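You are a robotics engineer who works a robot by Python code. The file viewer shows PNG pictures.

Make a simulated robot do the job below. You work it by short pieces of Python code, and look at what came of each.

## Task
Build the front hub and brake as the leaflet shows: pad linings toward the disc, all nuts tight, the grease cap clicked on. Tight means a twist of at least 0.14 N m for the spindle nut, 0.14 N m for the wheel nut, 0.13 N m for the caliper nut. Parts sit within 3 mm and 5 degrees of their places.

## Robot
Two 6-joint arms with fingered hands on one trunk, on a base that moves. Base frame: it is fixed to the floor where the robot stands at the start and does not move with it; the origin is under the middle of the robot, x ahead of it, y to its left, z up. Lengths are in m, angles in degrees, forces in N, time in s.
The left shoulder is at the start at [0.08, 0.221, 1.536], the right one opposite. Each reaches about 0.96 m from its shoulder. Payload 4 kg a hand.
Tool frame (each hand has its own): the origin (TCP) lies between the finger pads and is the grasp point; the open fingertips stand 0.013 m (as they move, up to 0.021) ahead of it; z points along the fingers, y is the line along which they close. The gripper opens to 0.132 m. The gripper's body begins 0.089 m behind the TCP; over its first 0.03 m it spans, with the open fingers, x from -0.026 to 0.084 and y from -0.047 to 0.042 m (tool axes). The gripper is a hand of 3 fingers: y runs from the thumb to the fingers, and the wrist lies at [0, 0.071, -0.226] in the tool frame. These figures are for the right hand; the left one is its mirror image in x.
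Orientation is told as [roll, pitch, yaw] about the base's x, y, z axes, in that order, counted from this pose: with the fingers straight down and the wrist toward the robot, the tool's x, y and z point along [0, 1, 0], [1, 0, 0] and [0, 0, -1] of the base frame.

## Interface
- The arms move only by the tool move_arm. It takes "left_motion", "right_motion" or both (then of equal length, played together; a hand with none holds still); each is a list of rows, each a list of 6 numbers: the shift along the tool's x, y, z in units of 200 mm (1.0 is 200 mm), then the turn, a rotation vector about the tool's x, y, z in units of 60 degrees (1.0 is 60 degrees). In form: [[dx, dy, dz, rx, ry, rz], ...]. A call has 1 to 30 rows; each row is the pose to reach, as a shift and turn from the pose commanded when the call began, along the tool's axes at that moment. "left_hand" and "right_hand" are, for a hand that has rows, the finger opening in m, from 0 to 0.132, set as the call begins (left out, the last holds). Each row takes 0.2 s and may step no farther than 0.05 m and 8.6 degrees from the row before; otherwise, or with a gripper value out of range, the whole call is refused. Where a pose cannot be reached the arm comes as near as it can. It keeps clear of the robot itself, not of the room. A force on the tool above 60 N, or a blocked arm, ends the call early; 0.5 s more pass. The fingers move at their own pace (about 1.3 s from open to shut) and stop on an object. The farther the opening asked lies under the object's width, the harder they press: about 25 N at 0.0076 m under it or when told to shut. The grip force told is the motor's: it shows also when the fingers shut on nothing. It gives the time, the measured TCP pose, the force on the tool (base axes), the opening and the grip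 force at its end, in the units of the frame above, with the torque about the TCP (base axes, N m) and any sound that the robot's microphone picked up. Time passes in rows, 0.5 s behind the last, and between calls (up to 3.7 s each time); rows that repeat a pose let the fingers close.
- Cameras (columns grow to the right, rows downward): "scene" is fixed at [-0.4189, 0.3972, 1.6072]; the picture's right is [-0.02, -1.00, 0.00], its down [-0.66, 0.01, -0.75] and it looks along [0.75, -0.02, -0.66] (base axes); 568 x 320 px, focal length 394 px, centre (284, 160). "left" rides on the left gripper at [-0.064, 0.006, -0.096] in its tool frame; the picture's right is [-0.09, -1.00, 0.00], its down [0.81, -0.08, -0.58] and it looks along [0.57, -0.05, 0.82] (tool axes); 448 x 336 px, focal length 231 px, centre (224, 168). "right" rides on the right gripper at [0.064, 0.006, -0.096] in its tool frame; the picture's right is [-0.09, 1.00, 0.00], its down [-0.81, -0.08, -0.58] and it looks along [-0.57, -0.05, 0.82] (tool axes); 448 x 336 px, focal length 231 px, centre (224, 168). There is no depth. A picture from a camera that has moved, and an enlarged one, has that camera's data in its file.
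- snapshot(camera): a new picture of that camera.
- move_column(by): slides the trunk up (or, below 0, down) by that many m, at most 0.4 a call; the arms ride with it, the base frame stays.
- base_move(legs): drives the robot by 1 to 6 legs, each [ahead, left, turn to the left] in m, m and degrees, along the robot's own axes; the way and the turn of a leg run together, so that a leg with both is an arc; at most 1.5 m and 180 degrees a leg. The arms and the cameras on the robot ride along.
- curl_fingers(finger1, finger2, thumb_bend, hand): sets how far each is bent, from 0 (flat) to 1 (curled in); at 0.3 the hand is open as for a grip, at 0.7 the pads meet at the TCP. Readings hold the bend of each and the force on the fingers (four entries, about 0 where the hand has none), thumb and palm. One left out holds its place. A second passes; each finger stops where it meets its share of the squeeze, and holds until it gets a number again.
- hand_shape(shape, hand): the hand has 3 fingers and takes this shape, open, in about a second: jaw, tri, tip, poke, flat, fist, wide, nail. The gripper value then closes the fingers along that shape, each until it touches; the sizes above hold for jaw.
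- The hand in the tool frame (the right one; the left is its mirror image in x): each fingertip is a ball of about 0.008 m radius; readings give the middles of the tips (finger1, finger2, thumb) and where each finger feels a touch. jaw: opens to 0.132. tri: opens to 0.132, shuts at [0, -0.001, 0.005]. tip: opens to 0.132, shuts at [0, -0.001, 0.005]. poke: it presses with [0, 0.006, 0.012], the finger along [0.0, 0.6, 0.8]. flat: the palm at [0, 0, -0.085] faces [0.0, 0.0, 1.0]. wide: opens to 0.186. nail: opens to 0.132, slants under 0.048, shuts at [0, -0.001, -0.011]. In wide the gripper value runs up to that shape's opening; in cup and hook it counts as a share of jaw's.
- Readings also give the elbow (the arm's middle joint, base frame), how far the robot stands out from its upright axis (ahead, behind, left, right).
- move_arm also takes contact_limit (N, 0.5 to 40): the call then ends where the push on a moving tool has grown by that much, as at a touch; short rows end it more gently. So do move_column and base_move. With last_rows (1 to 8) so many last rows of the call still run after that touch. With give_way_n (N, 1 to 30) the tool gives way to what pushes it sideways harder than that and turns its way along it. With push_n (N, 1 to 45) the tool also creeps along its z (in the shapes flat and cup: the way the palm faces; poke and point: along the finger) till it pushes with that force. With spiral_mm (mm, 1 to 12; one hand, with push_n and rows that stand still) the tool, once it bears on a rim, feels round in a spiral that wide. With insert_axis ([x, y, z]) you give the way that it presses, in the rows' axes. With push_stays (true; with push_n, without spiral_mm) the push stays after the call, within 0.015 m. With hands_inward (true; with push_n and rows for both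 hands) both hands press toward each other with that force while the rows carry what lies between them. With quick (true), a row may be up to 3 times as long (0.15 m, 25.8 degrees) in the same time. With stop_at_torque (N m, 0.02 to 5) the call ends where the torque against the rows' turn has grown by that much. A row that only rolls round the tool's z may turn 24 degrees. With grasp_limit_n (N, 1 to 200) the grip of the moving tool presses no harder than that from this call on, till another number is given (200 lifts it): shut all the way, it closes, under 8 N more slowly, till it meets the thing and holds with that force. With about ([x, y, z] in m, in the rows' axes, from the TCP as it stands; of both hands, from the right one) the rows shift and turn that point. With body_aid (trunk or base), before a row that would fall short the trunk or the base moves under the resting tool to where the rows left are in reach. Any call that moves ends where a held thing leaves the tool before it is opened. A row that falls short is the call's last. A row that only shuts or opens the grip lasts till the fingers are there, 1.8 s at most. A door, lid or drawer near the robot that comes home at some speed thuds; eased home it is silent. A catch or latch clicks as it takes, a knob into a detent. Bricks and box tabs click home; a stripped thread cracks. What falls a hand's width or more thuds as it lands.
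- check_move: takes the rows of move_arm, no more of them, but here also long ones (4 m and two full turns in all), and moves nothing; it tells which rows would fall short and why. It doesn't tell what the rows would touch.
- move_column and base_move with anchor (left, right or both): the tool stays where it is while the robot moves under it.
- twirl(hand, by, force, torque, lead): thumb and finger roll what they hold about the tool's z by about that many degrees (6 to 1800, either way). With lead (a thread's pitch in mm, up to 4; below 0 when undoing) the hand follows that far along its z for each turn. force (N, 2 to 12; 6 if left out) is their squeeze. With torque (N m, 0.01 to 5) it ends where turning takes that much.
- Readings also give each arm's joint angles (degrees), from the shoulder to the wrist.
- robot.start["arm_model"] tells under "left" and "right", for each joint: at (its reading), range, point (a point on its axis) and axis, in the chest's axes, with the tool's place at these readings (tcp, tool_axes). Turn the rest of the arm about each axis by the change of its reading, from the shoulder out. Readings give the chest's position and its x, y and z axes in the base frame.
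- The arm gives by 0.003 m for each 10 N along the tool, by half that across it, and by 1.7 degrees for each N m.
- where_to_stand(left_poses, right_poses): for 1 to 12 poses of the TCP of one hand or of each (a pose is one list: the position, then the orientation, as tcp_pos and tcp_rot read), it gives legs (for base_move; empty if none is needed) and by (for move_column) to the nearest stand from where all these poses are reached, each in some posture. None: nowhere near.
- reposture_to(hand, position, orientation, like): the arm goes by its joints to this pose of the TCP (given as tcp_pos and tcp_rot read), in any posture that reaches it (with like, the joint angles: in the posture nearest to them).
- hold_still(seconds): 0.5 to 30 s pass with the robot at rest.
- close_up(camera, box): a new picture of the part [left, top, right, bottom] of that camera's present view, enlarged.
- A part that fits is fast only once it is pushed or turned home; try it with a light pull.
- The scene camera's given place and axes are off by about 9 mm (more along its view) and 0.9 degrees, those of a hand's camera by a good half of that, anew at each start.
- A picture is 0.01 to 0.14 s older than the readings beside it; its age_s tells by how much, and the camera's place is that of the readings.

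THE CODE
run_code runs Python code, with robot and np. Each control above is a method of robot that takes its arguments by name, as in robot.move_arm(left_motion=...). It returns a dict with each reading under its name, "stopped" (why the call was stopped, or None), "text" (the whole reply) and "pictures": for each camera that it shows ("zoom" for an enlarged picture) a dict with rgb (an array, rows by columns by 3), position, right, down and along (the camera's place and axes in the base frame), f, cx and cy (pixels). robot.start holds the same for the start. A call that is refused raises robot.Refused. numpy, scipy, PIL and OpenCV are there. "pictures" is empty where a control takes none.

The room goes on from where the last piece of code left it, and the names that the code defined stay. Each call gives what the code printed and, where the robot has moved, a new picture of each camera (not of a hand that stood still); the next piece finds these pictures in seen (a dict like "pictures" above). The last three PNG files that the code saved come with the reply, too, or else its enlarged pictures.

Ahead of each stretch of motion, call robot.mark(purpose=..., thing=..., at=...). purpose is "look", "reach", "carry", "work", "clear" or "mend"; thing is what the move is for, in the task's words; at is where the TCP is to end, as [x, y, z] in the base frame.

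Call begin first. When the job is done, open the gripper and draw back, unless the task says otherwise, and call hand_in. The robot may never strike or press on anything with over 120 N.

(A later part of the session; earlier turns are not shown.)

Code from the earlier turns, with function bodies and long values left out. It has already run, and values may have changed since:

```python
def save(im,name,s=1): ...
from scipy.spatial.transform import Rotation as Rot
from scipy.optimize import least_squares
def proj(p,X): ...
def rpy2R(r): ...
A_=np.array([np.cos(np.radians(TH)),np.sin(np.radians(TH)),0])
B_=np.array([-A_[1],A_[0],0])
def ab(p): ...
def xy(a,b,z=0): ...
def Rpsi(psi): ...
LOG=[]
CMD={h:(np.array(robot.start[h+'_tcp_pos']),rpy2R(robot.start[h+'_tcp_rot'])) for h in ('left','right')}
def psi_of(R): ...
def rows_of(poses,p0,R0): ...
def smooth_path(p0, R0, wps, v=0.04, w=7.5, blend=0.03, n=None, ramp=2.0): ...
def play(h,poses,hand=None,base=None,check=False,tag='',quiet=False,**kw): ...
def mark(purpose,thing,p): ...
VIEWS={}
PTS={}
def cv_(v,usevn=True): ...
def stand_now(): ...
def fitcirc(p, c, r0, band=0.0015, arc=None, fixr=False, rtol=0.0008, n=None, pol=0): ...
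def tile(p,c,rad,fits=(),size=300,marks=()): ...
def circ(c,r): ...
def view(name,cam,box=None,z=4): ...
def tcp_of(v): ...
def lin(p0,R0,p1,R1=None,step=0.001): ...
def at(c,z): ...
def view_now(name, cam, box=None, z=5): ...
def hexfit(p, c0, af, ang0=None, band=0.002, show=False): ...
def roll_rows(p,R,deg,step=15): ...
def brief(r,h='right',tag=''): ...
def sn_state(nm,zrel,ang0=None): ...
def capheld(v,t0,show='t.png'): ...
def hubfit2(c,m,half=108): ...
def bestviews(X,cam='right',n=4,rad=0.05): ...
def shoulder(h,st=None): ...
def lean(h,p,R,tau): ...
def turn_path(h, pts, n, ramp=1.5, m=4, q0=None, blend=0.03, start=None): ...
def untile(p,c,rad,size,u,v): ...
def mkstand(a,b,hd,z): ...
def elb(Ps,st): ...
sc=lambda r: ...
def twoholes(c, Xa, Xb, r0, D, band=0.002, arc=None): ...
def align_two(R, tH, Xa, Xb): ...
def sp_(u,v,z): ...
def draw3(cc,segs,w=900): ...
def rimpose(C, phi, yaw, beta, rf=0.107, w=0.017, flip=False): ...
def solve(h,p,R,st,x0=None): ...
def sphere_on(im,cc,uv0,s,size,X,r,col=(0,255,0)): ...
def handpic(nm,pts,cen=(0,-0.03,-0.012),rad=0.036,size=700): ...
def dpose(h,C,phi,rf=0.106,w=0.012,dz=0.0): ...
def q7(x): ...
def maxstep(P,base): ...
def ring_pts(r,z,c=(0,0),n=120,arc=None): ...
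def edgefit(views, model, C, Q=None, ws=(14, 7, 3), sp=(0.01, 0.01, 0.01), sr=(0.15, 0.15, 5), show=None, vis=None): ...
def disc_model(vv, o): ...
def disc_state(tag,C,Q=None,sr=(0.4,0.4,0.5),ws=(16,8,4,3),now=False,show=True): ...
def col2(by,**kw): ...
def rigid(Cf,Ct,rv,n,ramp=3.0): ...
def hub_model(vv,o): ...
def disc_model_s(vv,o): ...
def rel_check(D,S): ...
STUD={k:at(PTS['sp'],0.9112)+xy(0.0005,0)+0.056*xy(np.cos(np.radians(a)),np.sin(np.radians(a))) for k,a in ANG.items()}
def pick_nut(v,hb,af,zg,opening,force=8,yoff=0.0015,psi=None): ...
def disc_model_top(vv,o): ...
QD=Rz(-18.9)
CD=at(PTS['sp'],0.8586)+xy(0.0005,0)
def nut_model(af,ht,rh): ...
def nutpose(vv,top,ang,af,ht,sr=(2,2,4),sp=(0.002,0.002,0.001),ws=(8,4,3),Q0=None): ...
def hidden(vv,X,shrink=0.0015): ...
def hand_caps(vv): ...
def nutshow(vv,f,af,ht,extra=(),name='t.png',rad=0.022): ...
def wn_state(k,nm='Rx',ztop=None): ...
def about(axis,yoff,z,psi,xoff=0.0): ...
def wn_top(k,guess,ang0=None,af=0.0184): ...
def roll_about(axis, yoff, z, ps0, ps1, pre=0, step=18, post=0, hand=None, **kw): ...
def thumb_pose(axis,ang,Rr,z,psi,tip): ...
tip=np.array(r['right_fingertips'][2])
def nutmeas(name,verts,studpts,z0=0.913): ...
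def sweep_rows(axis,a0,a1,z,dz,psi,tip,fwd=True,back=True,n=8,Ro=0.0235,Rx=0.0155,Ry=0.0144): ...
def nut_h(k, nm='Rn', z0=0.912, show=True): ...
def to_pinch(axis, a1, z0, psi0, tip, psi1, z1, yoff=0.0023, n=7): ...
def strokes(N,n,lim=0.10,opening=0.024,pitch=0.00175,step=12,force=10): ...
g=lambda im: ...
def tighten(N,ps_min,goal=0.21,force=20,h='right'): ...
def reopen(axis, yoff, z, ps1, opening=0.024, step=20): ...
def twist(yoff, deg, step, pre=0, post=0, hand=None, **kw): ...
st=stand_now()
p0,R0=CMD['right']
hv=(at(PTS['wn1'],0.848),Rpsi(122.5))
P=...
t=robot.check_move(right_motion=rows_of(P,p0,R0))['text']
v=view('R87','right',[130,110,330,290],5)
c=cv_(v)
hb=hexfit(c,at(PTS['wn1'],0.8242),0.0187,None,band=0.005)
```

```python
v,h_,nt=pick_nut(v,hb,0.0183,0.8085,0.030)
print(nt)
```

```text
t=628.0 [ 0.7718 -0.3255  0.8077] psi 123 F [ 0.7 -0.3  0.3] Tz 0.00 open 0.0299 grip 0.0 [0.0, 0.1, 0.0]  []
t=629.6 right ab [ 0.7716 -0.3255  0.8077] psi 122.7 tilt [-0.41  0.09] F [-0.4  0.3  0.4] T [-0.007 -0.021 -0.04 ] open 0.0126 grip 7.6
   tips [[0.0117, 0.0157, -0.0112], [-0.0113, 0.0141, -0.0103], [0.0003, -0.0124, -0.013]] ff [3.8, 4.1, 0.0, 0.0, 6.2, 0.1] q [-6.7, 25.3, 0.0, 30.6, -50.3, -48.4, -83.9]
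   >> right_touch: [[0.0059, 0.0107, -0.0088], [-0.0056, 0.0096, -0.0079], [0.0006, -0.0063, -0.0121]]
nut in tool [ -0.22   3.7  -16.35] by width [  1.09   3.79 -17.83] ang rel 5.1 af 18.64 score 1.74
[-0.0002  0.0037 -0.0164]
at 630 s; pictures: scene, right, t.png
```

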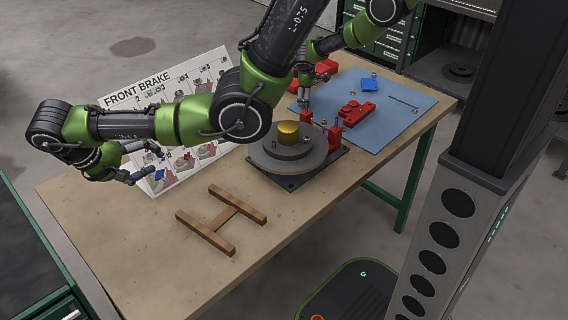

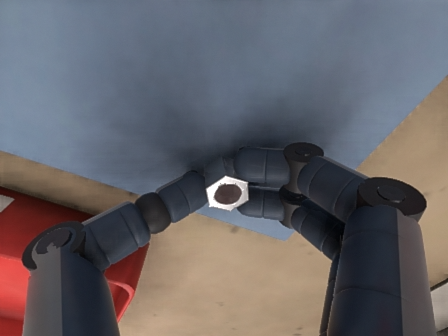

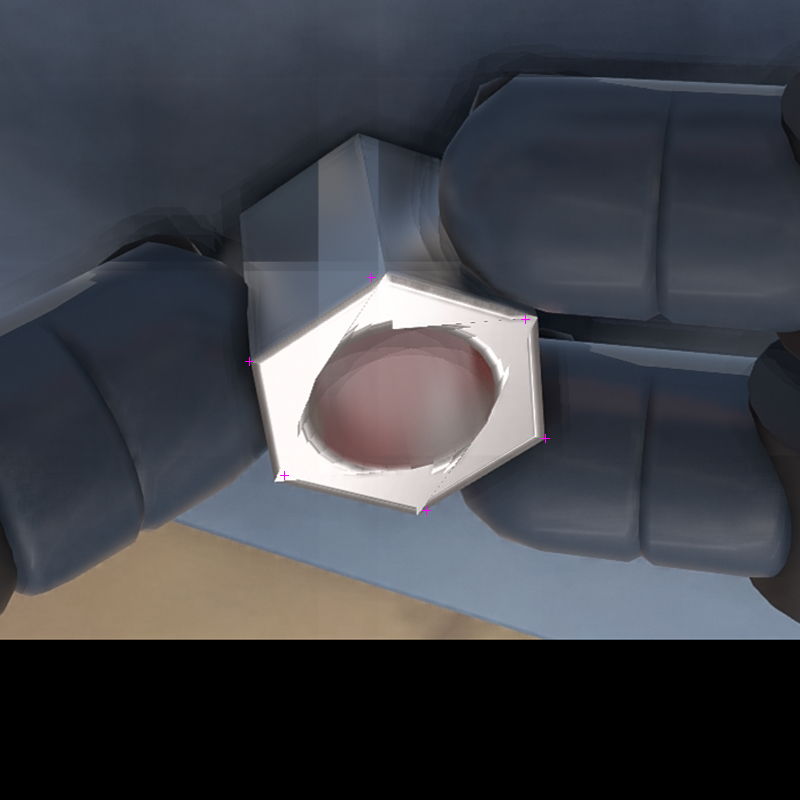

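```python
for tag,x,cm in LOG:
    if 485<x['time']<511.5: print(round(x['time'],1),ab(np.array(x['right_tcp_pos'])),round(psi_of(rpy2R(x['right_tcp_rot'])),1),ab(rpy2R(x['right_tcp_rot'])[:,2])[:2].round(3),ab(np.array(x['right_force'])).round(1),x['right_grip_force'],x['right_opening'],x.get('right_touch'),(x['stopped'] or '')[:40])
```

```text
485.8 [ 0.5226 -0.128   0.8714] 51.6 [0.523 0.666] [  0.1   1.7 -10.5] 24.9 0.013 [[0.0118, 0.006, 0.0122], [-0.0128, 0.0064, 0.0109], [-0.0002, -0.017, -0.0024]] the force on the tool changed by as much
489.2 [ 0.503  -0.1559  0.8683] 51.5 [0.53  0.667] [-0.3 -0.   0.4] 0.1 0.0262 None 
490.9 [ 0.5034 -0.1552  0.9635] 51.4 [0.53  0.667] [-0.4 -0.6 -0.5] 0.0 0.0262 None 
495.8 [ 0.4935 -0.2913  0.8658] 134.5 [ 0.002 -0.002] [ 0.  -0.8  0.4] 0.0 0.0262 None 
496.7 [ 0.4935 -0.2913  0.8658] 134.5 [ 0.001 -0.001] [-0.3 -0.5  0.3] 0.1 0.1309 None 
498.6 [ 0.4928 -0.2954  0.8091] 135.4 [-0.002 -0.002] [ 0.4 -1.1 -0.4] 3.2 0.0334 None 
500.2 [ 0.493  -0.2954  0.809 ] 135.4 [-0.002 -0.002] [ 0.4  0.7 -0.1] 5.8 0.0116 [[0.0053, 0.0089, -0.0085], [-0.0063, 0.0122, -0.0082], [-0.0002, -0.0066, -0.0123]] 
503.6 [ 0.5502 -0.0879  0.9202] 147.9 [ 0.004 -0.   ] [-0.4 -0.4 -0.4] 5.8 0.0117 [[0.0064, 0.0093, -0.0071], [-0.0079, 0.0108, -0.0084], [0.0002, -0.0068, -0.0117]] 
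505.5 [ 0.5506 -0.0877  0.9131] 148.0 [-0.021  0.019] [-1.8 -1.   1. ] 6.0 0.0116 [[0.0066, 0.0095, -0.0063], [-0.0069, 0.0114, -0.0096], [-0.0001, -0.0067, -0.0115]] stopped in row 7 (right hand): the force
508.9 [ 0.5486 -0.089   0.8991] 148.0 [-0.021  0.019] [-0.  -1.3  0.4] 6.1 0.0114 [[0.0075, 0.0095, -0.006], [-0.0069, 0.0111, -0.0068], [0.0002, -0.0074, -0.0128]] stopped in row 15 (right hand): the forc
510.6 [ 0.5482 -0.089   0.8992] 108.2 [0.003 0.007] [-4.3  1.1  0.2] 8.0 0.0117 [[0.0069, 0.0078, -0.005], [-0.0076, 0.011, -0.0046], [-0.0001, -0.0068, -0.0123]]
at 630 s; pictures: none, as the robot has not moved
```

```python
def tile_inv(c,C,rad,size,uv_):
    uv=proj(c,C);hw=rad*c['f']/np.linalg.norm(np.array(C)-c['position'])*1.25;s=size/(2*hw);return (np.array(uv_,float)-size/2)/s+uv
def nut_pnp(v,C,rad,size,top,bot,af=0.019,ht=0.0172,ang0=None):
    # top: vertices in clockwise order of the picture; bot: {index: pixel}
    c=cv_(v);p,R=tcp_of(v);T=tile_inv(c,C,rad,size,top);Bk=list(bot);Bp=tile_inv(c,C,rad,size,[bot[k] for k in Bk]) if Bk else None
    def mod(x):
        Q=Rot.from_rotvec(xy(x[3],x[4])*np.pi/180).as_matrix();a=np.radians(x[5]-60*np.arange(len(top)));V=af/np.sqrt(3)*(np.cos(a)[:,None]*A_+np.sin(a)[:,None]*B_)
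        Cc=C+xy(x[0],x[1],x[2])*0.001;return Cc,Q,Cc+V@Q.T
    def f(x):
        Cc,Q,V=mod(x);e=(proj(c,V)-T).ravel()
        if Bk: e=np.r_[e,(proj(c,V[Bk]-Q[:,2]*ht)-Bp).ravel()]
        return e
    o=min([least_squares(f,[0,0,0,0,0,a]) for a in range(0,360,60)],key=lambda o:o.cost);Cc,Q,V=mod(o.x)
    n=R.T@Q[:,2];print('top in tool',(R.T@(Cc-p)*1000).round(1),'bottom',(R.T@(Cc-Q[:,2]*ht-p)*1000).round(1),'lean in tool (x,y) deg',np.degrees(n[:2]).round(1),'rms',np.sqrt(np.mean(o.fun**2)).round(2))
    return R.T@(Cc-p),n
tt,nn=nut_pnp(v,h_['c'],0.022,800,[(386,272),(537,316),(544,438),(418,514),(275,482),(253,362)],{0:(358,134),5:(241,215)})
```

```text
top in tool [  0.1   3.9 -16.8] bottom [-0.   2.   0.3] lean in tool (x,y) deg [0.3 6.4] rms 0.5
at 630 s; pictures: none, as the robot has not moved
```

```python
def nut_place_pose(axis,zb,psi,n_tool,bot_tool):
    R=Rpsi(psi);n=R@n_tool;ax_=np.cross(n,[0,0,1.]);R=Rot.from_rotvec(ax_/np.linalg.norm(ax_)*np.arcsin(np.linalg.norm(ax_))).as_matrix()@R
    return at(axis,zb)-R@bot_tool,R
bt=tt-nn*0.0172
pA,RA=nut_place_pose(STUD['A'],0.9205,186,nn,bt)
p0,R0=CMD['right']
Rm=lambda f:Rot.from_rotvec(Rot.from_matrix(RA@R0.T).as_rotvec()*f).as_matrix()@R0
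P=smooth_path(p0,R0,[(at(p0,0.85),R0),(xy(0.73,-0.25,0.935),Rm(0.25)),(xy(0.675,-0.13,0.958),Rm(0.6)),(at(pA+xy(0.004,0.0),0.958),Rm(0.97)),(pA,RA)],v=0.034,blend=0.016,ramp=2.5)
t=robot.check_move(right_motion=rows_of(P,p0,R0))['text'];print(len(P),t[:100])
print([ab(q[0]).round(3).tolist()+[round(psi_of(q[1]))] for q in P])
assert 'every row' in t
mark('carry','second wheel nut',at(pA,0.899))
r=play('right',P)
v=view('R88','right');c=cv_(v);p,R=tcp_of(v)
save(tile(c,at(STUD['A'],0.92),0.03,[circ(STUD['A'],0.005),circ(at(STUD['A'],0.891),0.0068)],800),'t.png')
```

```text
17 every row is in reach
right fingertips at the last pose, as now bent (base frame): [[0.437, 0.392, 0
[[0.773, -0.325, 0.815, 123], [0.773, -0.325, 0.835, 123], [0.768, -0.315, 0.861, 125], [0.756, -0.294, 0.885, 129], [0.744, -0.274, 0.908, 134], [0.732, -0.253, 0.93, 138], [0.719, -0.225, 0.94, 143], [0.705, -0.196, 0.945, 149], [0.692, -0.166, 0.951, 154], [0.678, -0.137, 0.956, 160], [0.662, -0.108, 0.958, 165], [0.646, -0.079, 0.958, 170], [0.63, -0.05, 0.958, 176], [0.613, -0.021, 0.958, -179], [0.602, -0.004, 0.946, -175], [0.6, -0.004, 0.927, -174], [0.599, -0.004, 0.921, -174]]
t=633.6 right ab [ 0.5996 -0.003   0.9202] psi -174.2 tilt [-6.55 -0.67] F [-0.4 -0.3  0.4] T [-0.007 -0.007  0.   ] open 0.0122 grip 8.1
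   tips [[0.0117, 0.0157, -0.0112], [-0.0113, 0.0141, -0.0103], [0.0003, -0.0124, -0.013]] ff [3.6, 4.6, 0.1, 0.1, 6.1, 0.1] q [-48.7, 5.8, 0.0, 80.7, -24.9, -62.9, -130.3]
   >> right_touch: [[0.0067, 0.0116, -0.0088], [-0.0061, 0.0107, -0.0086], [0.001, -0.0069, -0.0116]]
at 634 s; pictures: scene, right, t.png
```

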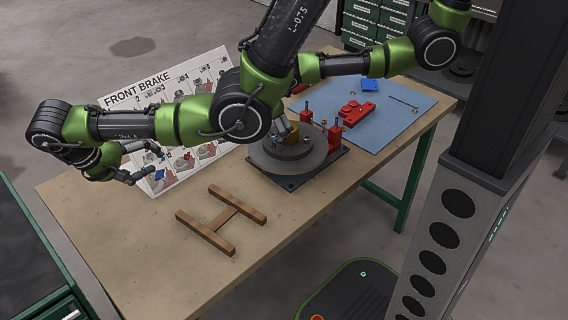

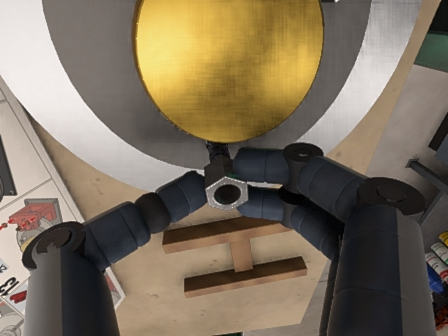

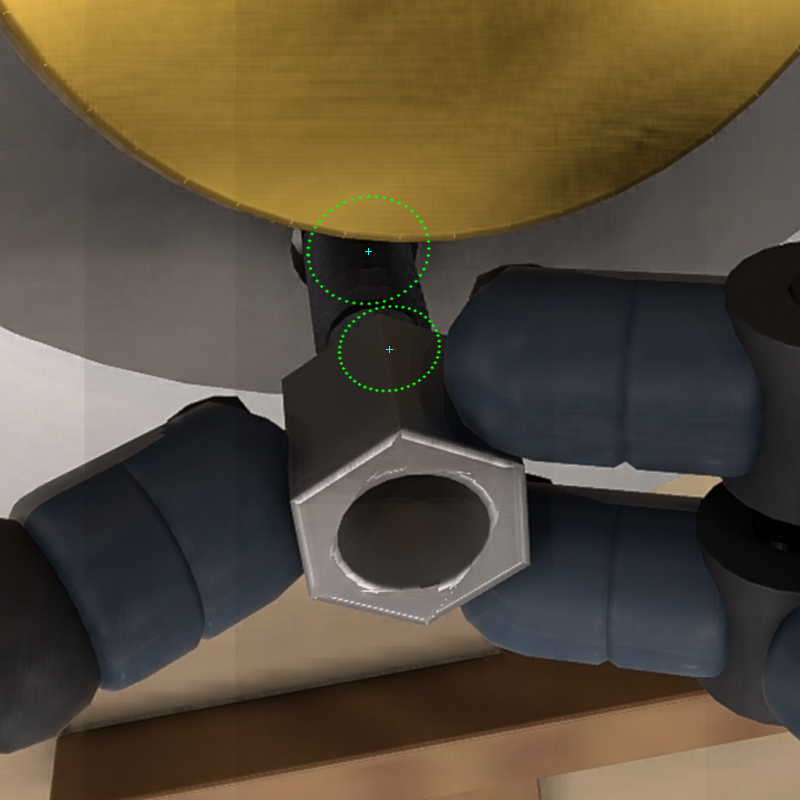

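```python
f=edgefit([v],disc_model_top,CD,QD,ws=(20,10,5,3),sr=(0.2,0.2,0.1));dS=f['c']-CD;print('disc shift',ab(dS))
fc=fitcirc(c,at(PTS['sp']+dS,0.9385+dS[2]),0.031,band=0.003,rtol=0.002,arc=(90,80));print('cap',ab(fc['c']),fc['r'],fc['frac'])
tt,nn=nut_pnp(v,at(STUD['A'],0.92),0.03,800,[(401,430),(525,459),(530,565),(428,624),(310,600),(292,500)],{0:(386,310),5:(281,380)})
SC=STUD['A']+dS
v2=view('Rz','right',[190,125,250,185],6);c2=cv_(v2)
im=tile(c2,at(SC,0.905),0.014,[circ(SC,0.0051),circ(at(SC,SC[2]-0.002),0.006),circ(at(SC,SC[2]-0.022),0.0068)],900)
save((np.clip(im/255.,0,1)**0.45*300).clip(0,255).astype(np.uint8),'t.png')
```

```text
disc shift [ 0.0008 -0.0005 -0.0003]
cap [ 0.5971 -0.0601  0.9382] 0.029554346497385444 0.8222222222222222
top in tool [  0.4   3.8 -17.2] bottom [ 0.5  2.1 -0.1] lean in tool (x,y) deg [-0.1  5.8] rms 1.74
at 634 s; pictures: t.png
```

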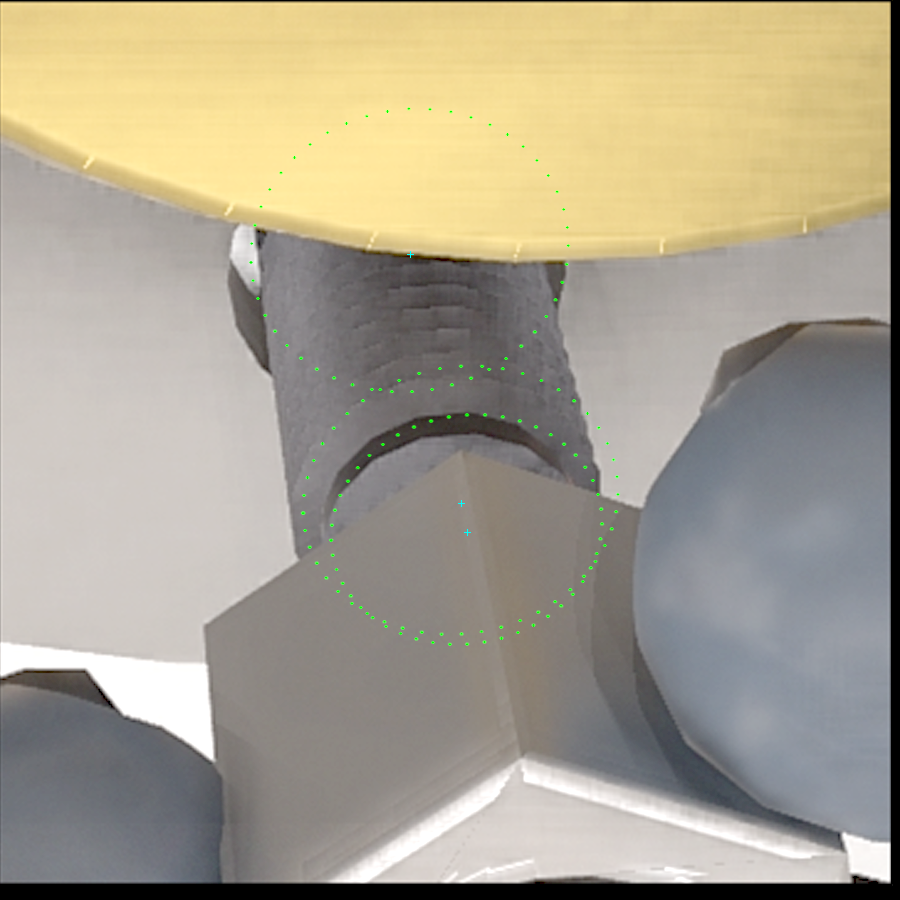

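```python
axA=SC+xy(0.0004,0);bt=tt-nn*0.0172
CMD['right']=tcp_of(v);p0,R0=CMD['right'];print(ab(p0+R0@bt),ab(axA))
p1,R1=nut_place_pose(axA,0.9155,psi_of(R0),nn,bt)
P=lin(p0,R0,p1,R1,step=0.002)+lin(p1,R1,p1-[0,0,0.0185],R1,step=0.0014)
print(len(P))
r=play('right',P,contact_limit=2.5)
v=view_now('R89','right');c=cv_(v);p,R=tcp_of(v);print('nut bottom',ab(p+R@bt))
save(tile(c,at(axA,0.915),0.025,[],800),'t.png')
```

```text
[ 0.598  -0.0032  0.9209] [ 0.5985 -0.0042  0.9109]
17
t=637.8 right ab [ 0.5995 -0.003   0.8983] psi -174.2 tilt [-5.68 -0.38] F [ 1.7  1.7 -0.8] T [-0.001  0.028  0.04 ] open 0.0118 grip 7.7
   tips [[0.0117, 0.0157, -0.0112], [-0.0113, 0.0141, -0.0103], [0.0003, -0.0124, -0.013]] ff [4.2, 5.9, 0.0, 0.0, 6.9, 0.0] q [-48.9, 5.9, 0.0, 76.6, -26.6, -58.7, -127.7]
   >> right_touch: [[0.006, 0.0113, -0.0094], [-0.0064, 0.0093, -0.0072], [0.0003, -0.0069, -0.0118]]
   >> stopped in row 17 (right hand): the force on the tool changed by as much as was asked; the commanded pose now lies on the row's line, as far along as the tool got
nut bottom [ 0.5981 -0.0033  0.8971]
at 638 s; pictures: scene, right, t.png
```

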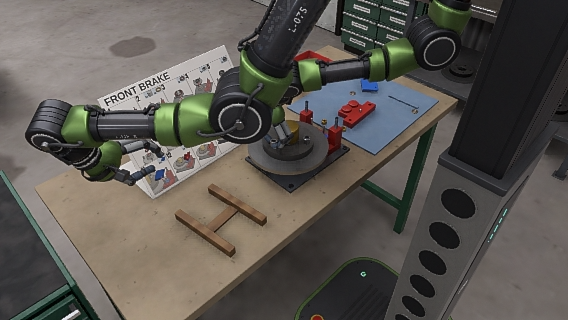

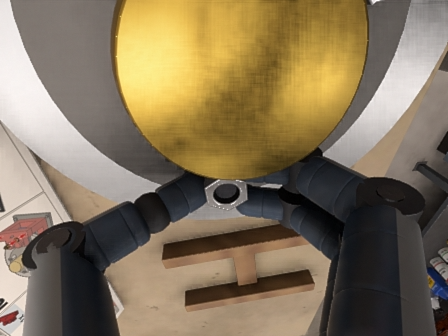

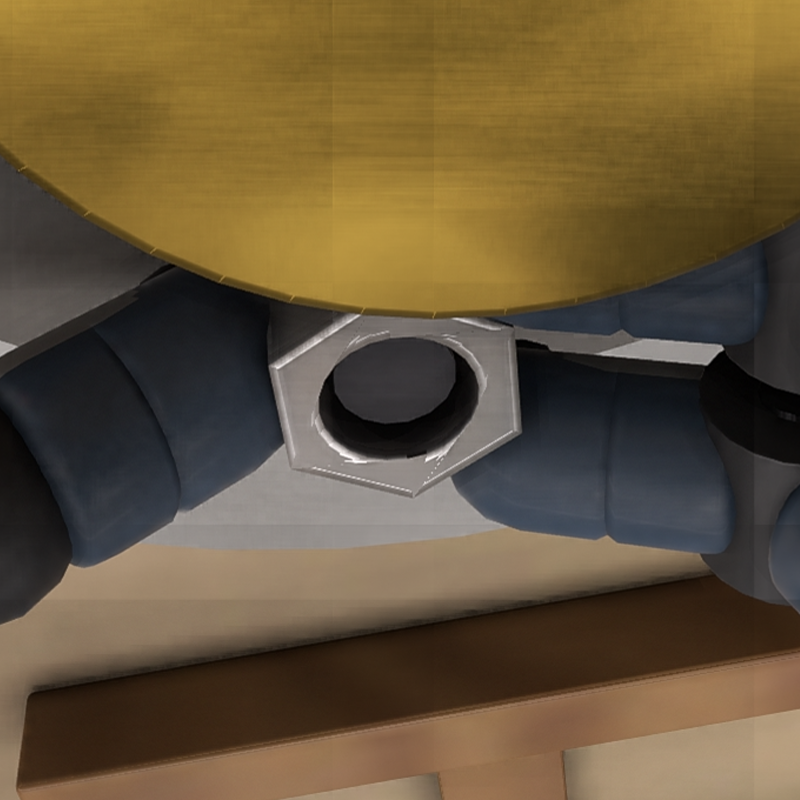

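```python
def vturn(p,R,axis,deg,dz=0,step=8.0):
    n=int(np.ceil(abs(deg)/step-1e-6));out=[]
    for k in range(1,n+1):
        Q=Rot.from_rotvec([0,0,-np.radians(deg*k/n)]).as_matrix();a=at(axis,p[2]);out.append((a+Q@(p-a)+[0,0,dz*k/n],Q@R))
    return out
p0,R0=CMD['right'];axm=p0+R0@(bt+nn*0.008);print(ab(axm))
mark('work','second wheel nut: screw it down',about(axm,0.0023,0.8925,150)[0])
r=play('right',vturn(p0,R0,axm,40,dz=-0.0005),stop_at_torque=0.12,quiet=True);brief(r)
NA=dict(axis=at(axm,0.9112),yoff=0.0023,z=0.8982,zmin=0.8922,lo=146,hi=190,turned=40)
if not r['stopped']:
    p0,R0=CMD['right'];e=about(NA['axis'],0.0023,0.8982,190)
    r=play('right',[(p0,R0)]+smooth_path(p0,R0,[e],n=7,ramp=1.2),hand=0.025,quiet=True);brief(r)
    r=twist(0.0023,44,15,pre=1,hand=0.0,grasp_limit_n=8,stop_at_torque=0.12);brief(r);print(r['right_touch'])
v=nut_h('A',z0=0.9145)
```

```text
[ 0.5975 -0.0037  0.9066]
 t=639.4 [ 0.5997 -0.0044  0.8982] psi 146 F [ 1.6  2.7 -0.8] Tz -0.01 open 0.0118 grip 7.8 [5.1, 6.9, 6.1]  []
 t=642.3 [ 0.5998 -0.0049  0.8973] psi -170 F [ 0.4 -0.3 -0.3] Tz 0.02 open 0.0257 grip 0.1 [0.0, 0.0, 0.0]  []
 t=644.1 [ 0.6005 -0.0053  0.8988] psi 146 F [0.1 0.1 0.3] Tz 0.01 open 0.0143 grip 6.3 [3.7, 3.4, 5.8]  []
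[[0.0063, 0.0096, -0.0063], [-0.007, 0.0087, -0.0052], [0.0011, -0.0089, -0.0133]]
at 644 s; pictures: scene, right, t.png
```

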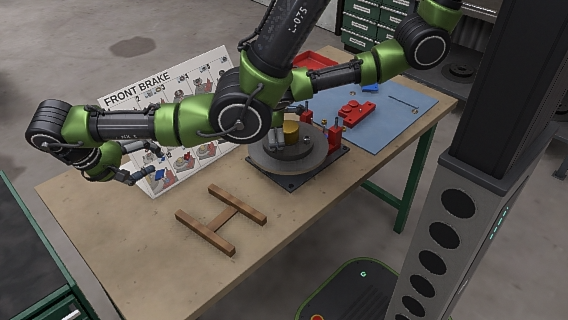

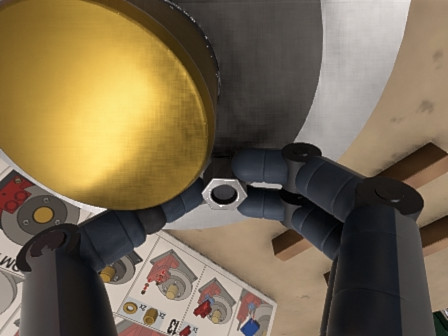

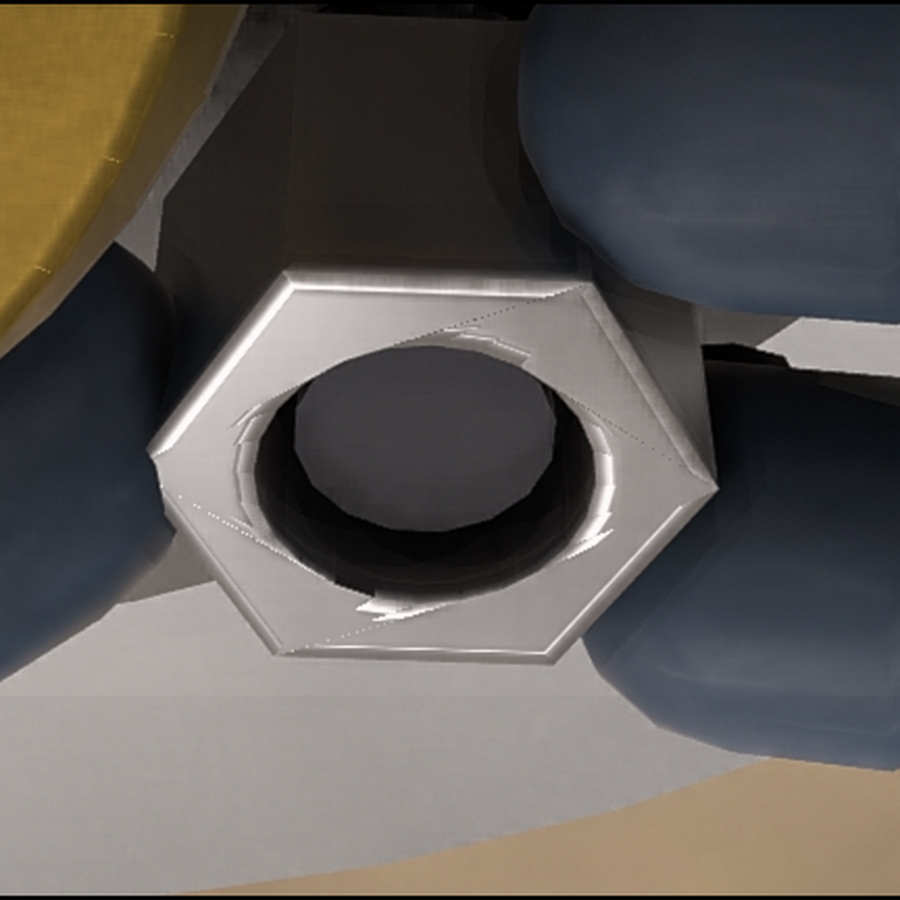

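```python
nutmeas('Rn',[(287,268),(592,278),(719,488),(555,665),(276,657),(147,455)],[(295,425),(555,425),(425,531),(320,485),(370,521),(480,522),(535,483),(300,395),(550,392)],z0=0.9145)
def from_pinch(axis,a0,z1,psi1,tip,yoff=0.0023,n=7):
    p0,R0=CMD['right'];ps0=psi1+((psi_of(R0)-psi1+180)%360-180);a_s=a0-((a0-(ps0+180))%360);Re=-tip[1]+yoff;P=[(p0,R0)]
    for k in range(1,n+1):
        f=k/n;f=f*f*(3-2*f)*0.5+f*0.5
        P.append(thumb_pose(axis,a_s+(a0-4-a_s)*f,Re+(0.0225-Re)*f**1.5,p0[2]+(z1-p0[2])*f,ps0+(psi1-ps0)*f,np.array([0,tip[1],0])))
    return P
def sweep_rows(axis,a0,a1,z,dz,psi,tip,fwd=True,back=True,n=8,Ro=0.0235,Rx=0.0155,Ry=0.0144,leave=5):
    rr=lambda a:Rx+(Ry-Rx)*np.cos(np.radians(a-psi))**2
    P=[]
    if fwd:
        P=[thumb_pose(axis,a0,rr(a0)+0.0006,z,psi,tip)]
        P+=[thumb_pose(axis,a0+(a1-a0)*k/n,rr(a0+(a1-a0)*k/n),z+dz*k/n,psi,tip) for k in range(1,n+1)]
    if back:
        P+=[thumb_pose(axis,a1-leave,Ro-0.001,z+dz,psi,tip)]
        P+=[thumb_pose(axis,a1+(a0-a1)*f,Ro+e,z+dz,psi,tip) for f,e in ((0.12,0.001),(0.37,0.002),(0.62,0.002),(0.84,0.001))]+[thumb_pose(axis,a0-4,Ro-0.002,z+dz,psi,tip)]
    return P
def spin(N,calls,zmin=0.8938):
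    for i in range(calls):
        P=[]
        for j in range(2):
            dz=max(-0.0004,zmin-N['zs']);P+=sweep_rows(N['axis'],N['a0'],N['a1'],N['zs'],dz,N['ps'],tip);N['zs']+=dz
        r=play('right',P,quiet=True);brief(r)
        if r['stopped']: break
    return r
tip=np.array([0,-0.0305,-0.012]);NA.update(a0=115,a1=-40,ps=184,zs=0.897);NA['axis']=NA['axis']+xy(0.0003,-0.0002)
mark('work','second wheel nut: spin it down with the thumb',thumb_pose(NA['axis'],111,0.0215,0.8945,184,tip)[0])
r=play('right',from_pinch(NA['axis'],115,0.897,184,tip),hand=0.043,quiet=True);brief(r);print(r['right_fingertips'])
r=spin(NA,3)
v=nut_h('A',z0=0.911)
```

```text
Rn centre [ 0.5988 -0.0035] af -18.87 flat 47.6 top above stud 2.43 r 4.98 0.28 0.077
 t=647.3 [0.5587 0.0143 0.8977] psi -176 F [-0.6 -0.8 -0.3] Tz -0.02 open 0.043 grip 0.0 [0.1, 0.0, 0.0]  []
[[0.0123, 0.0285, -0.0114], [-0.0123, 0.0294, -0.0118], [0.0001, -0.0311, -0.0121]]
 t=653.7 [0.559  0.0141 0.8982] psi -176 F [0.1 0.1 0.8] Tz -0.02 open 0.043 grip 0.0 [0.1, 0.1, 0.0]  []
 t=660.1 [0.5588 0.0117 0.8954] psi -176 F [ 0.1 -1.1  0.4] Tz -0.03 open 0.0426 grip 0.0 [0.0, 0.0, 0.0]  []
 t=666.7 [0.561  0.0116 0.8944] psi -176 F [ 0.1 -0.4 -0.1] Tz 0.00 open 0.0431 grip 0.0 [0.0, 0.1, 0.0]  []
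at 667 s; pictures: scene, right, t.png
```

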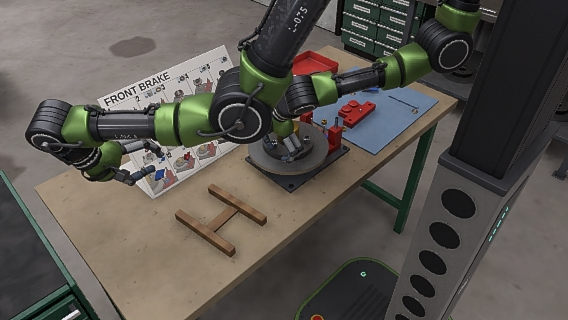

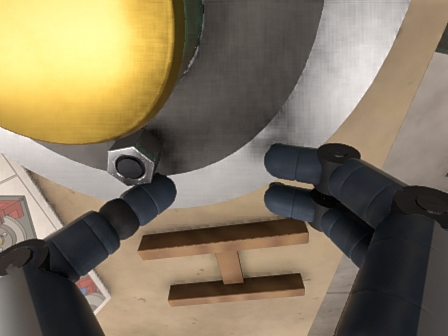

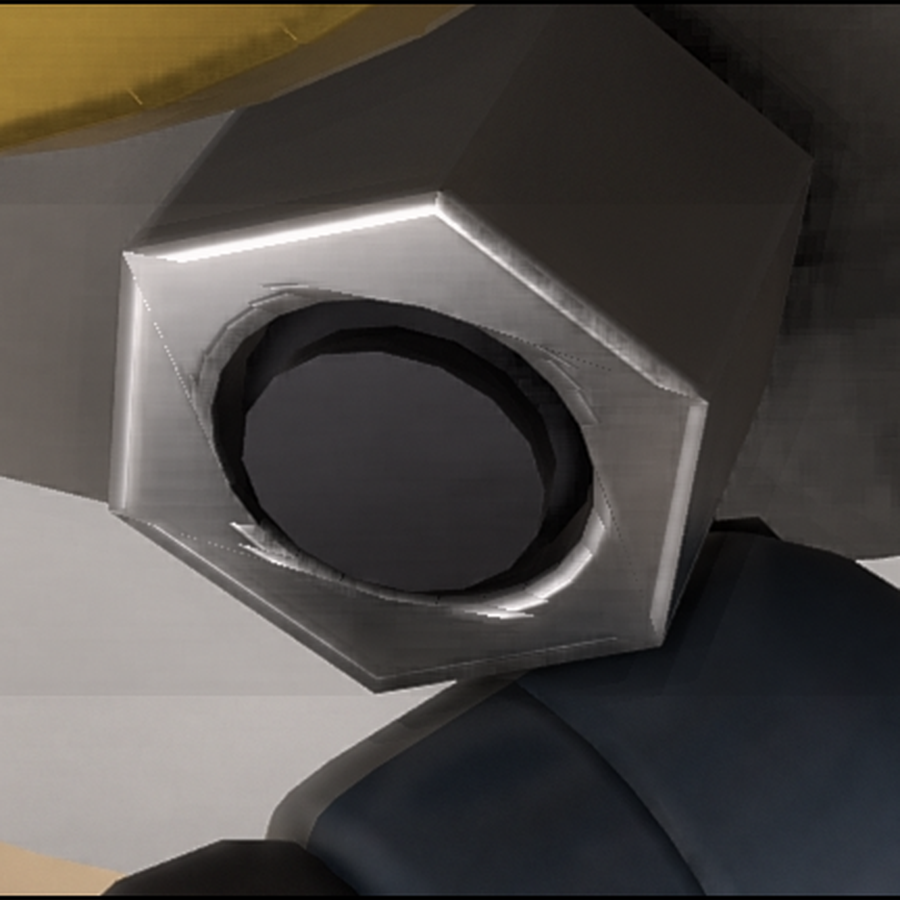

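```python
nutmeas('Rn',[(440,190),(709,400),(664,646),(374,693),(108,511),(124,252)],[(243,450),(545,490),(370,351),(415,592),(275,380),(490,400),(510,563),(290,545)],z0=0.9105)
```

```text
Rn centre [ 0.5994 -0.0036] af 19.28 flat 40.4 top above stud -1.17 r 5.04 0.02 0.028
at 667 s; pictures: none, as the robot has not moved
```

```python
r=spin(NA,2)
if not r['stopped']: r=play('right',sweep_rows(NA['axis'],NA['a0'],NA['a1'],NA['zs'],0,NA['ps'],tip),quiet=True);brief(r)
v=nut_h('A',z0=0.909)
```

```text
t=673.1 [0.5609 0.0131 0.8934] psi -176 F [-0.4 -0.1 -1. ] Tz -0.02 open 0.0425 grip 0.0 [0.0, 0.1, 0.0]  []
 t=679.7 [0.5594 0.0125 0.8928] psi -176 F [-0.3 -0.   0.7] Tz -0.03 open 0.0428 grip 0.0 [0.0, 0.1, 0.1]  []
 t=683.1 [0.5585 0.0126 0.8947] psi -176 F [-0.1 -0.3  0.7] Tz -0.03 open 0.0425 grip 0.1 [0.0, 0.0, 0.0]  []
at 683 s; pictures: scene, t.png
```

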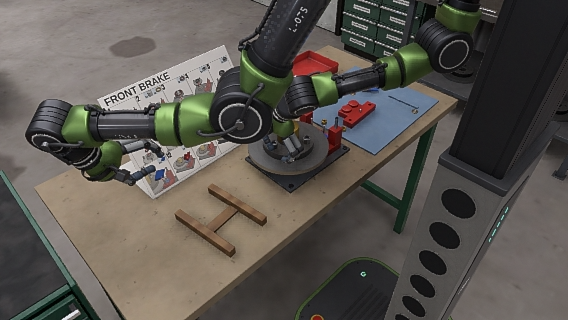

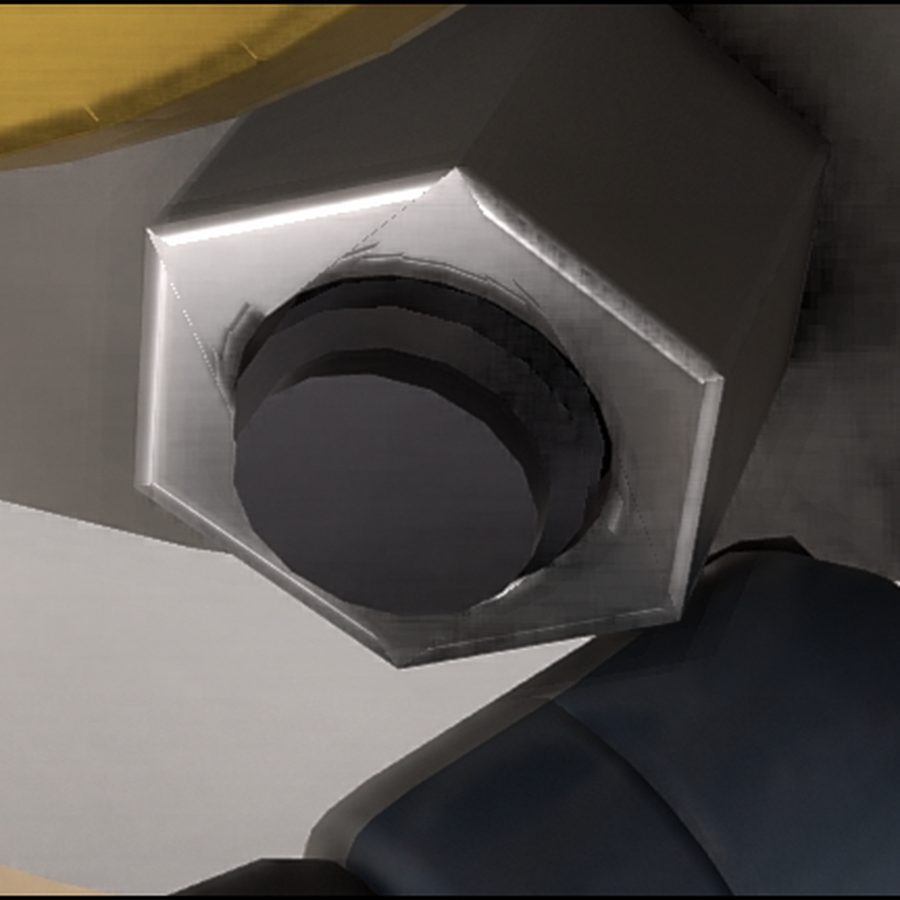

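```python
nutmeas('Rn',[(457,167),(724,376),(682,620),(398,668),(134,487),(148,229)],[(234,470),(537,512),(362,373),(410,614),(266,402),(482,422),(502,587),(281,567)],z0=0.908)
```

```text
Rn centre [ 0.5987 -0.0041] af 19.06 flat 40.6 top above stud -4.0 r 4.96 0.01 0.034
at 683 s; pictures: none, as the robot has not moved
```

```python
NA['axis']=NA['axis']+xy(0.0002,0)
P=sweep_rows(NA['axis'],115,-40,0.8938,0,184,tip,back=False)+to_pinch(NA['axis'],-40,0.8938,184,tip,186,0.8925,n=4)
r=play('right',P,quiet=True);brief(r)
v=nut_h('A',z0=0.908)
```

```text
t=686.3 [ 0.601  -0.0063  0.8924] psi -174 F [-0.9  0.7  0.4] Tz 0.04 open 0.0428 grip 0.0 [0.0, 0.1, 0.1]  []
at 686 s; pictures: scene, right, t.png
```

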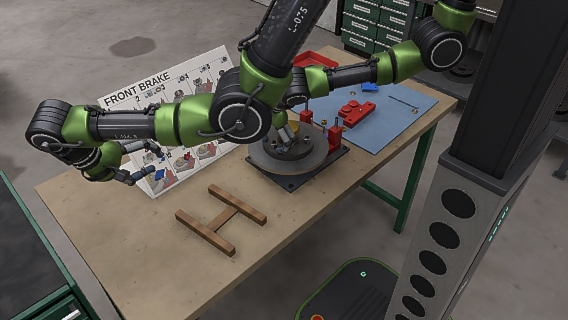

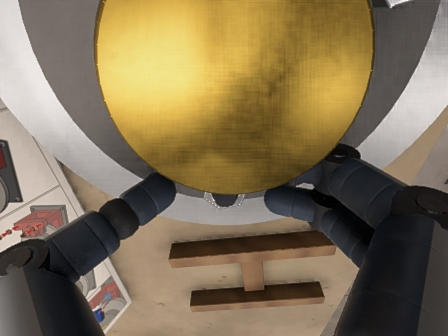

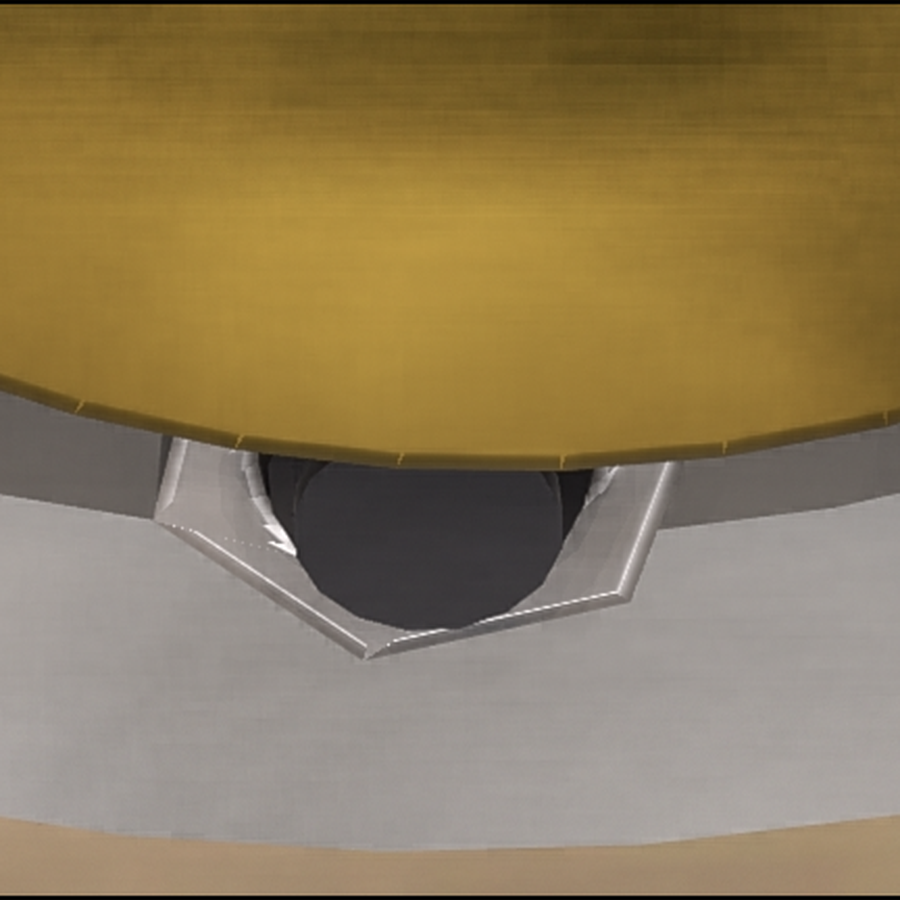

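```python
nutmeas('Rn',[(632,600),(366,659),(152,519)],[(296,530),(562,528),(430,630),(335,600),(528,600),(315,480),(550,483)],z0=0.9075)
p,R=tcp_of(VIEWS['Rn']);print(ab(p),psi_of(R),ab(CMD['right'][0]))
```

```text
Rn centre [ 0.5985 -0.0033] af 19.35 flat 47.2 top above stud -4.36 r 4.96 0.0 0.013
[ 0.6011 -0.0045  0.8935] -174.17228254184934 [ 0.6003 -0.0036  0.8925]
at 686 s; pictures: none, as the robot has not moved
```

```python
mark('work','second wheel nut: tighten it',about(NA['axis'],0.0023,0.8922,150)[0])
e=about(NA['axis'],0.0023,0.8922,164)
r=play('right',smooth_path(*CMD['right'],[e],n=4,ramp=1),hand=0.024,quiet=True);brief(r)
r=twist(0.0023,20,1.6,pre=1,hand=0.0,grasp_limit_n=200,stop_at_torque=0.17);brief(r);print(r['right_touch'],r['right_ft_torque'])
v=nut_h('A',z0=0.908)
```

```text
t=687.6 [ 0.6003 -0.0062  0.893 ] psi 164 F [ 0.1 -0.1  0. ] Tz 0.00 open 0.0243 grip 0.2 [0.1, 0.0, 0.1]  []
 t=693.0 [ 0.5997 -0.0071  0.8922] psi 145 F [-0.9  0.2 -0.3] Tz 0.18 open 0.0117 grip 25.2 [19.0, 14.9, 21.6]  []
[[0.0065, 0.0081, -0.0043], [-0.0074, 0.0097, -0.0049], [0.0016, -0.0081, -0.0129]] [-0.07, 0.18, 0.18]
at 693 s; pictures: scene, right, t.png
```

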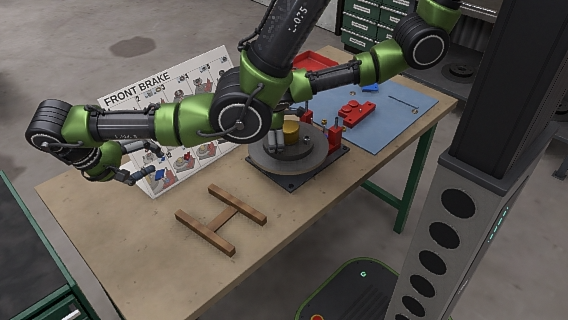

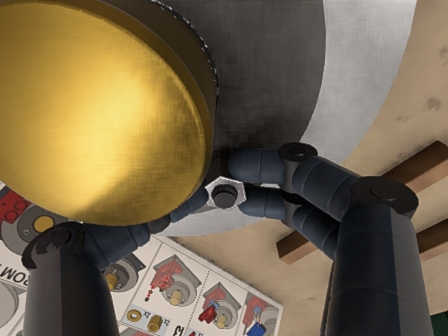

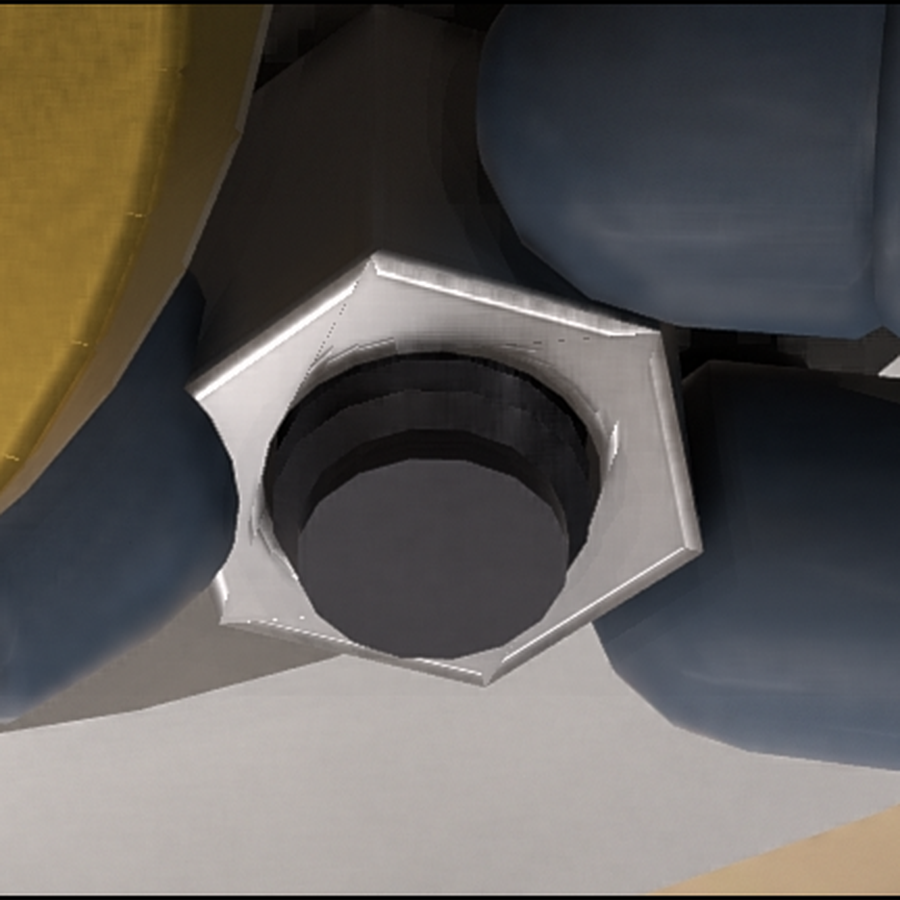

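```python
nutmeas('Rn',[(375,251),(662,328),(703,552),(487,687),(220,625),(185,388)],[(298,560),(568,555),(433,458),(433,658),(338,486),(532,488),(535,625),(338,628)],z0=0.9075)
r=twist(0.0023,2.8,1.0,post=2);brief(r);print(r['right_touch'],r['right_ft_torque'])
v=nut_h('A',z0=0.908)
```

```text
Rn centre [ 0.5989 -0.003 ] af -19.29 flat 29.1 top above stud -4.53 r 5.03 1.11 0.116
 t=694.6 [ 0.5995 -0.0072  0.892 ] psi 142 F [0.7 0.9 0.6] Tz 0.17 open 0.0117 grip 24.9 [19.8, 17.0, 22.9]  []
[[0.0068, 0.0077, -0.0051], [-0.0067, 0.0105, -0.0039], [0.0006, -0.0084, -0.0124]] [-0.05, 0.19, 0.17]
at 695 s; pictures: scene, right, t.png
```

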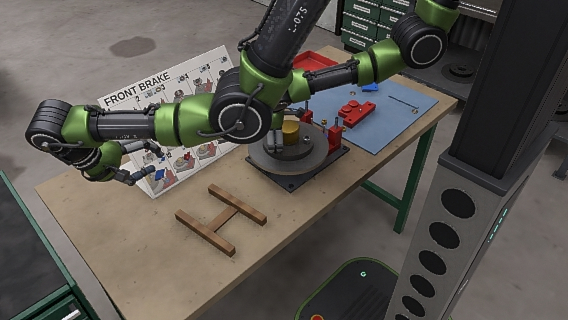

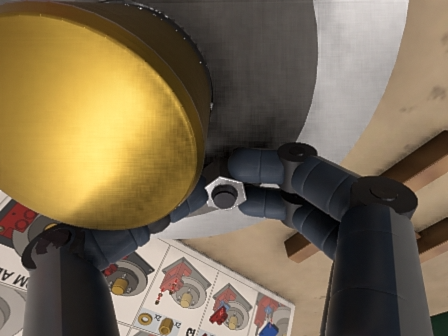

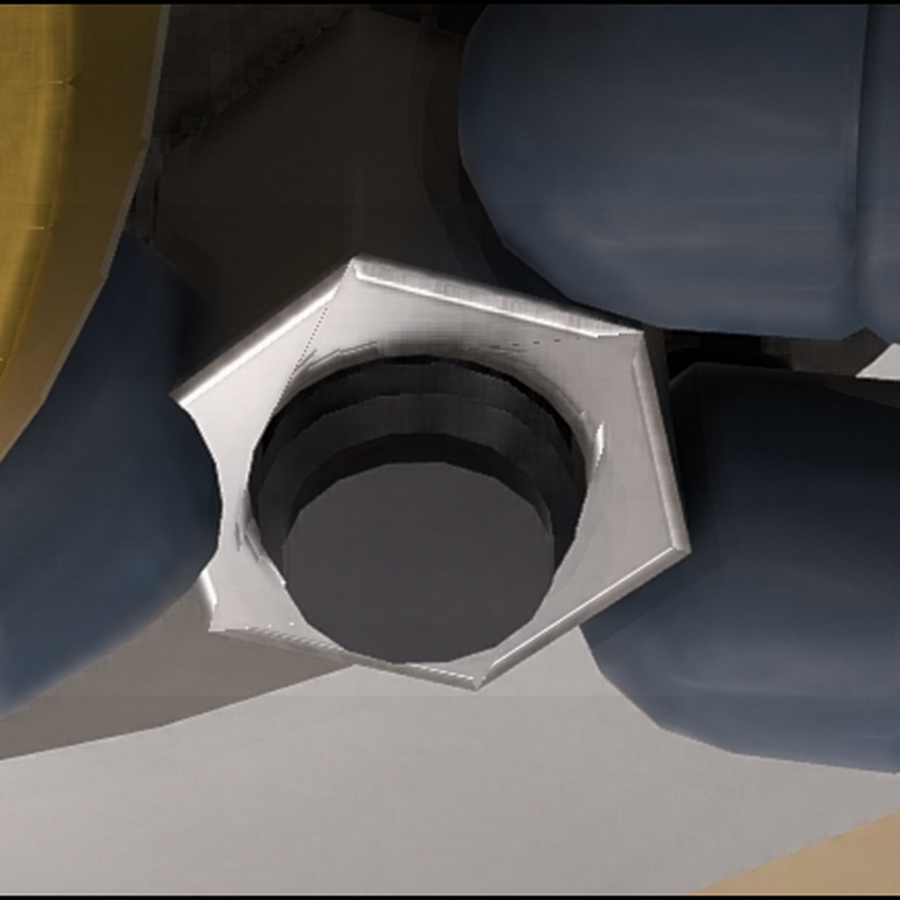

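```python
r=reopen(NA['axis']+xy(0,0.0004),0.0023,0.8922,197);brief(r)
r=twist(0.0023,10,1.3,pre=1,post=1,hand=0.0,grasp_limit_n=200,stop_at_torque=0.24);brief(r);print(r['right_touch'],r['right_ft_torque'])
v=nut_h('A',z0=0.908)
```

```text
t=696.7 [ 0.6004 -0.0038  0.892 ] psi -163 F [-0.2  0.7 -0.1] Tz 0.02 open 0.0237 grip 0.1 [0.1, 0.0, 0.0]  []
 t=700.6 [ 0.6001 -0.0039  0.8921] psi -172 F [-0.3  3.3  0. ] Tz 0.15 open 0.0125 grip 25.1 [13.4, 10.3, 22.9]  []
[[0.0066, 0.009, -0.0053], [-0.0069, 0.0078, -0.0041], [0.0016, -0.0099, -0.0135]] [-0.22, 0.12, 0.15]
at 701 s; pictures: scene, right, t.png
```

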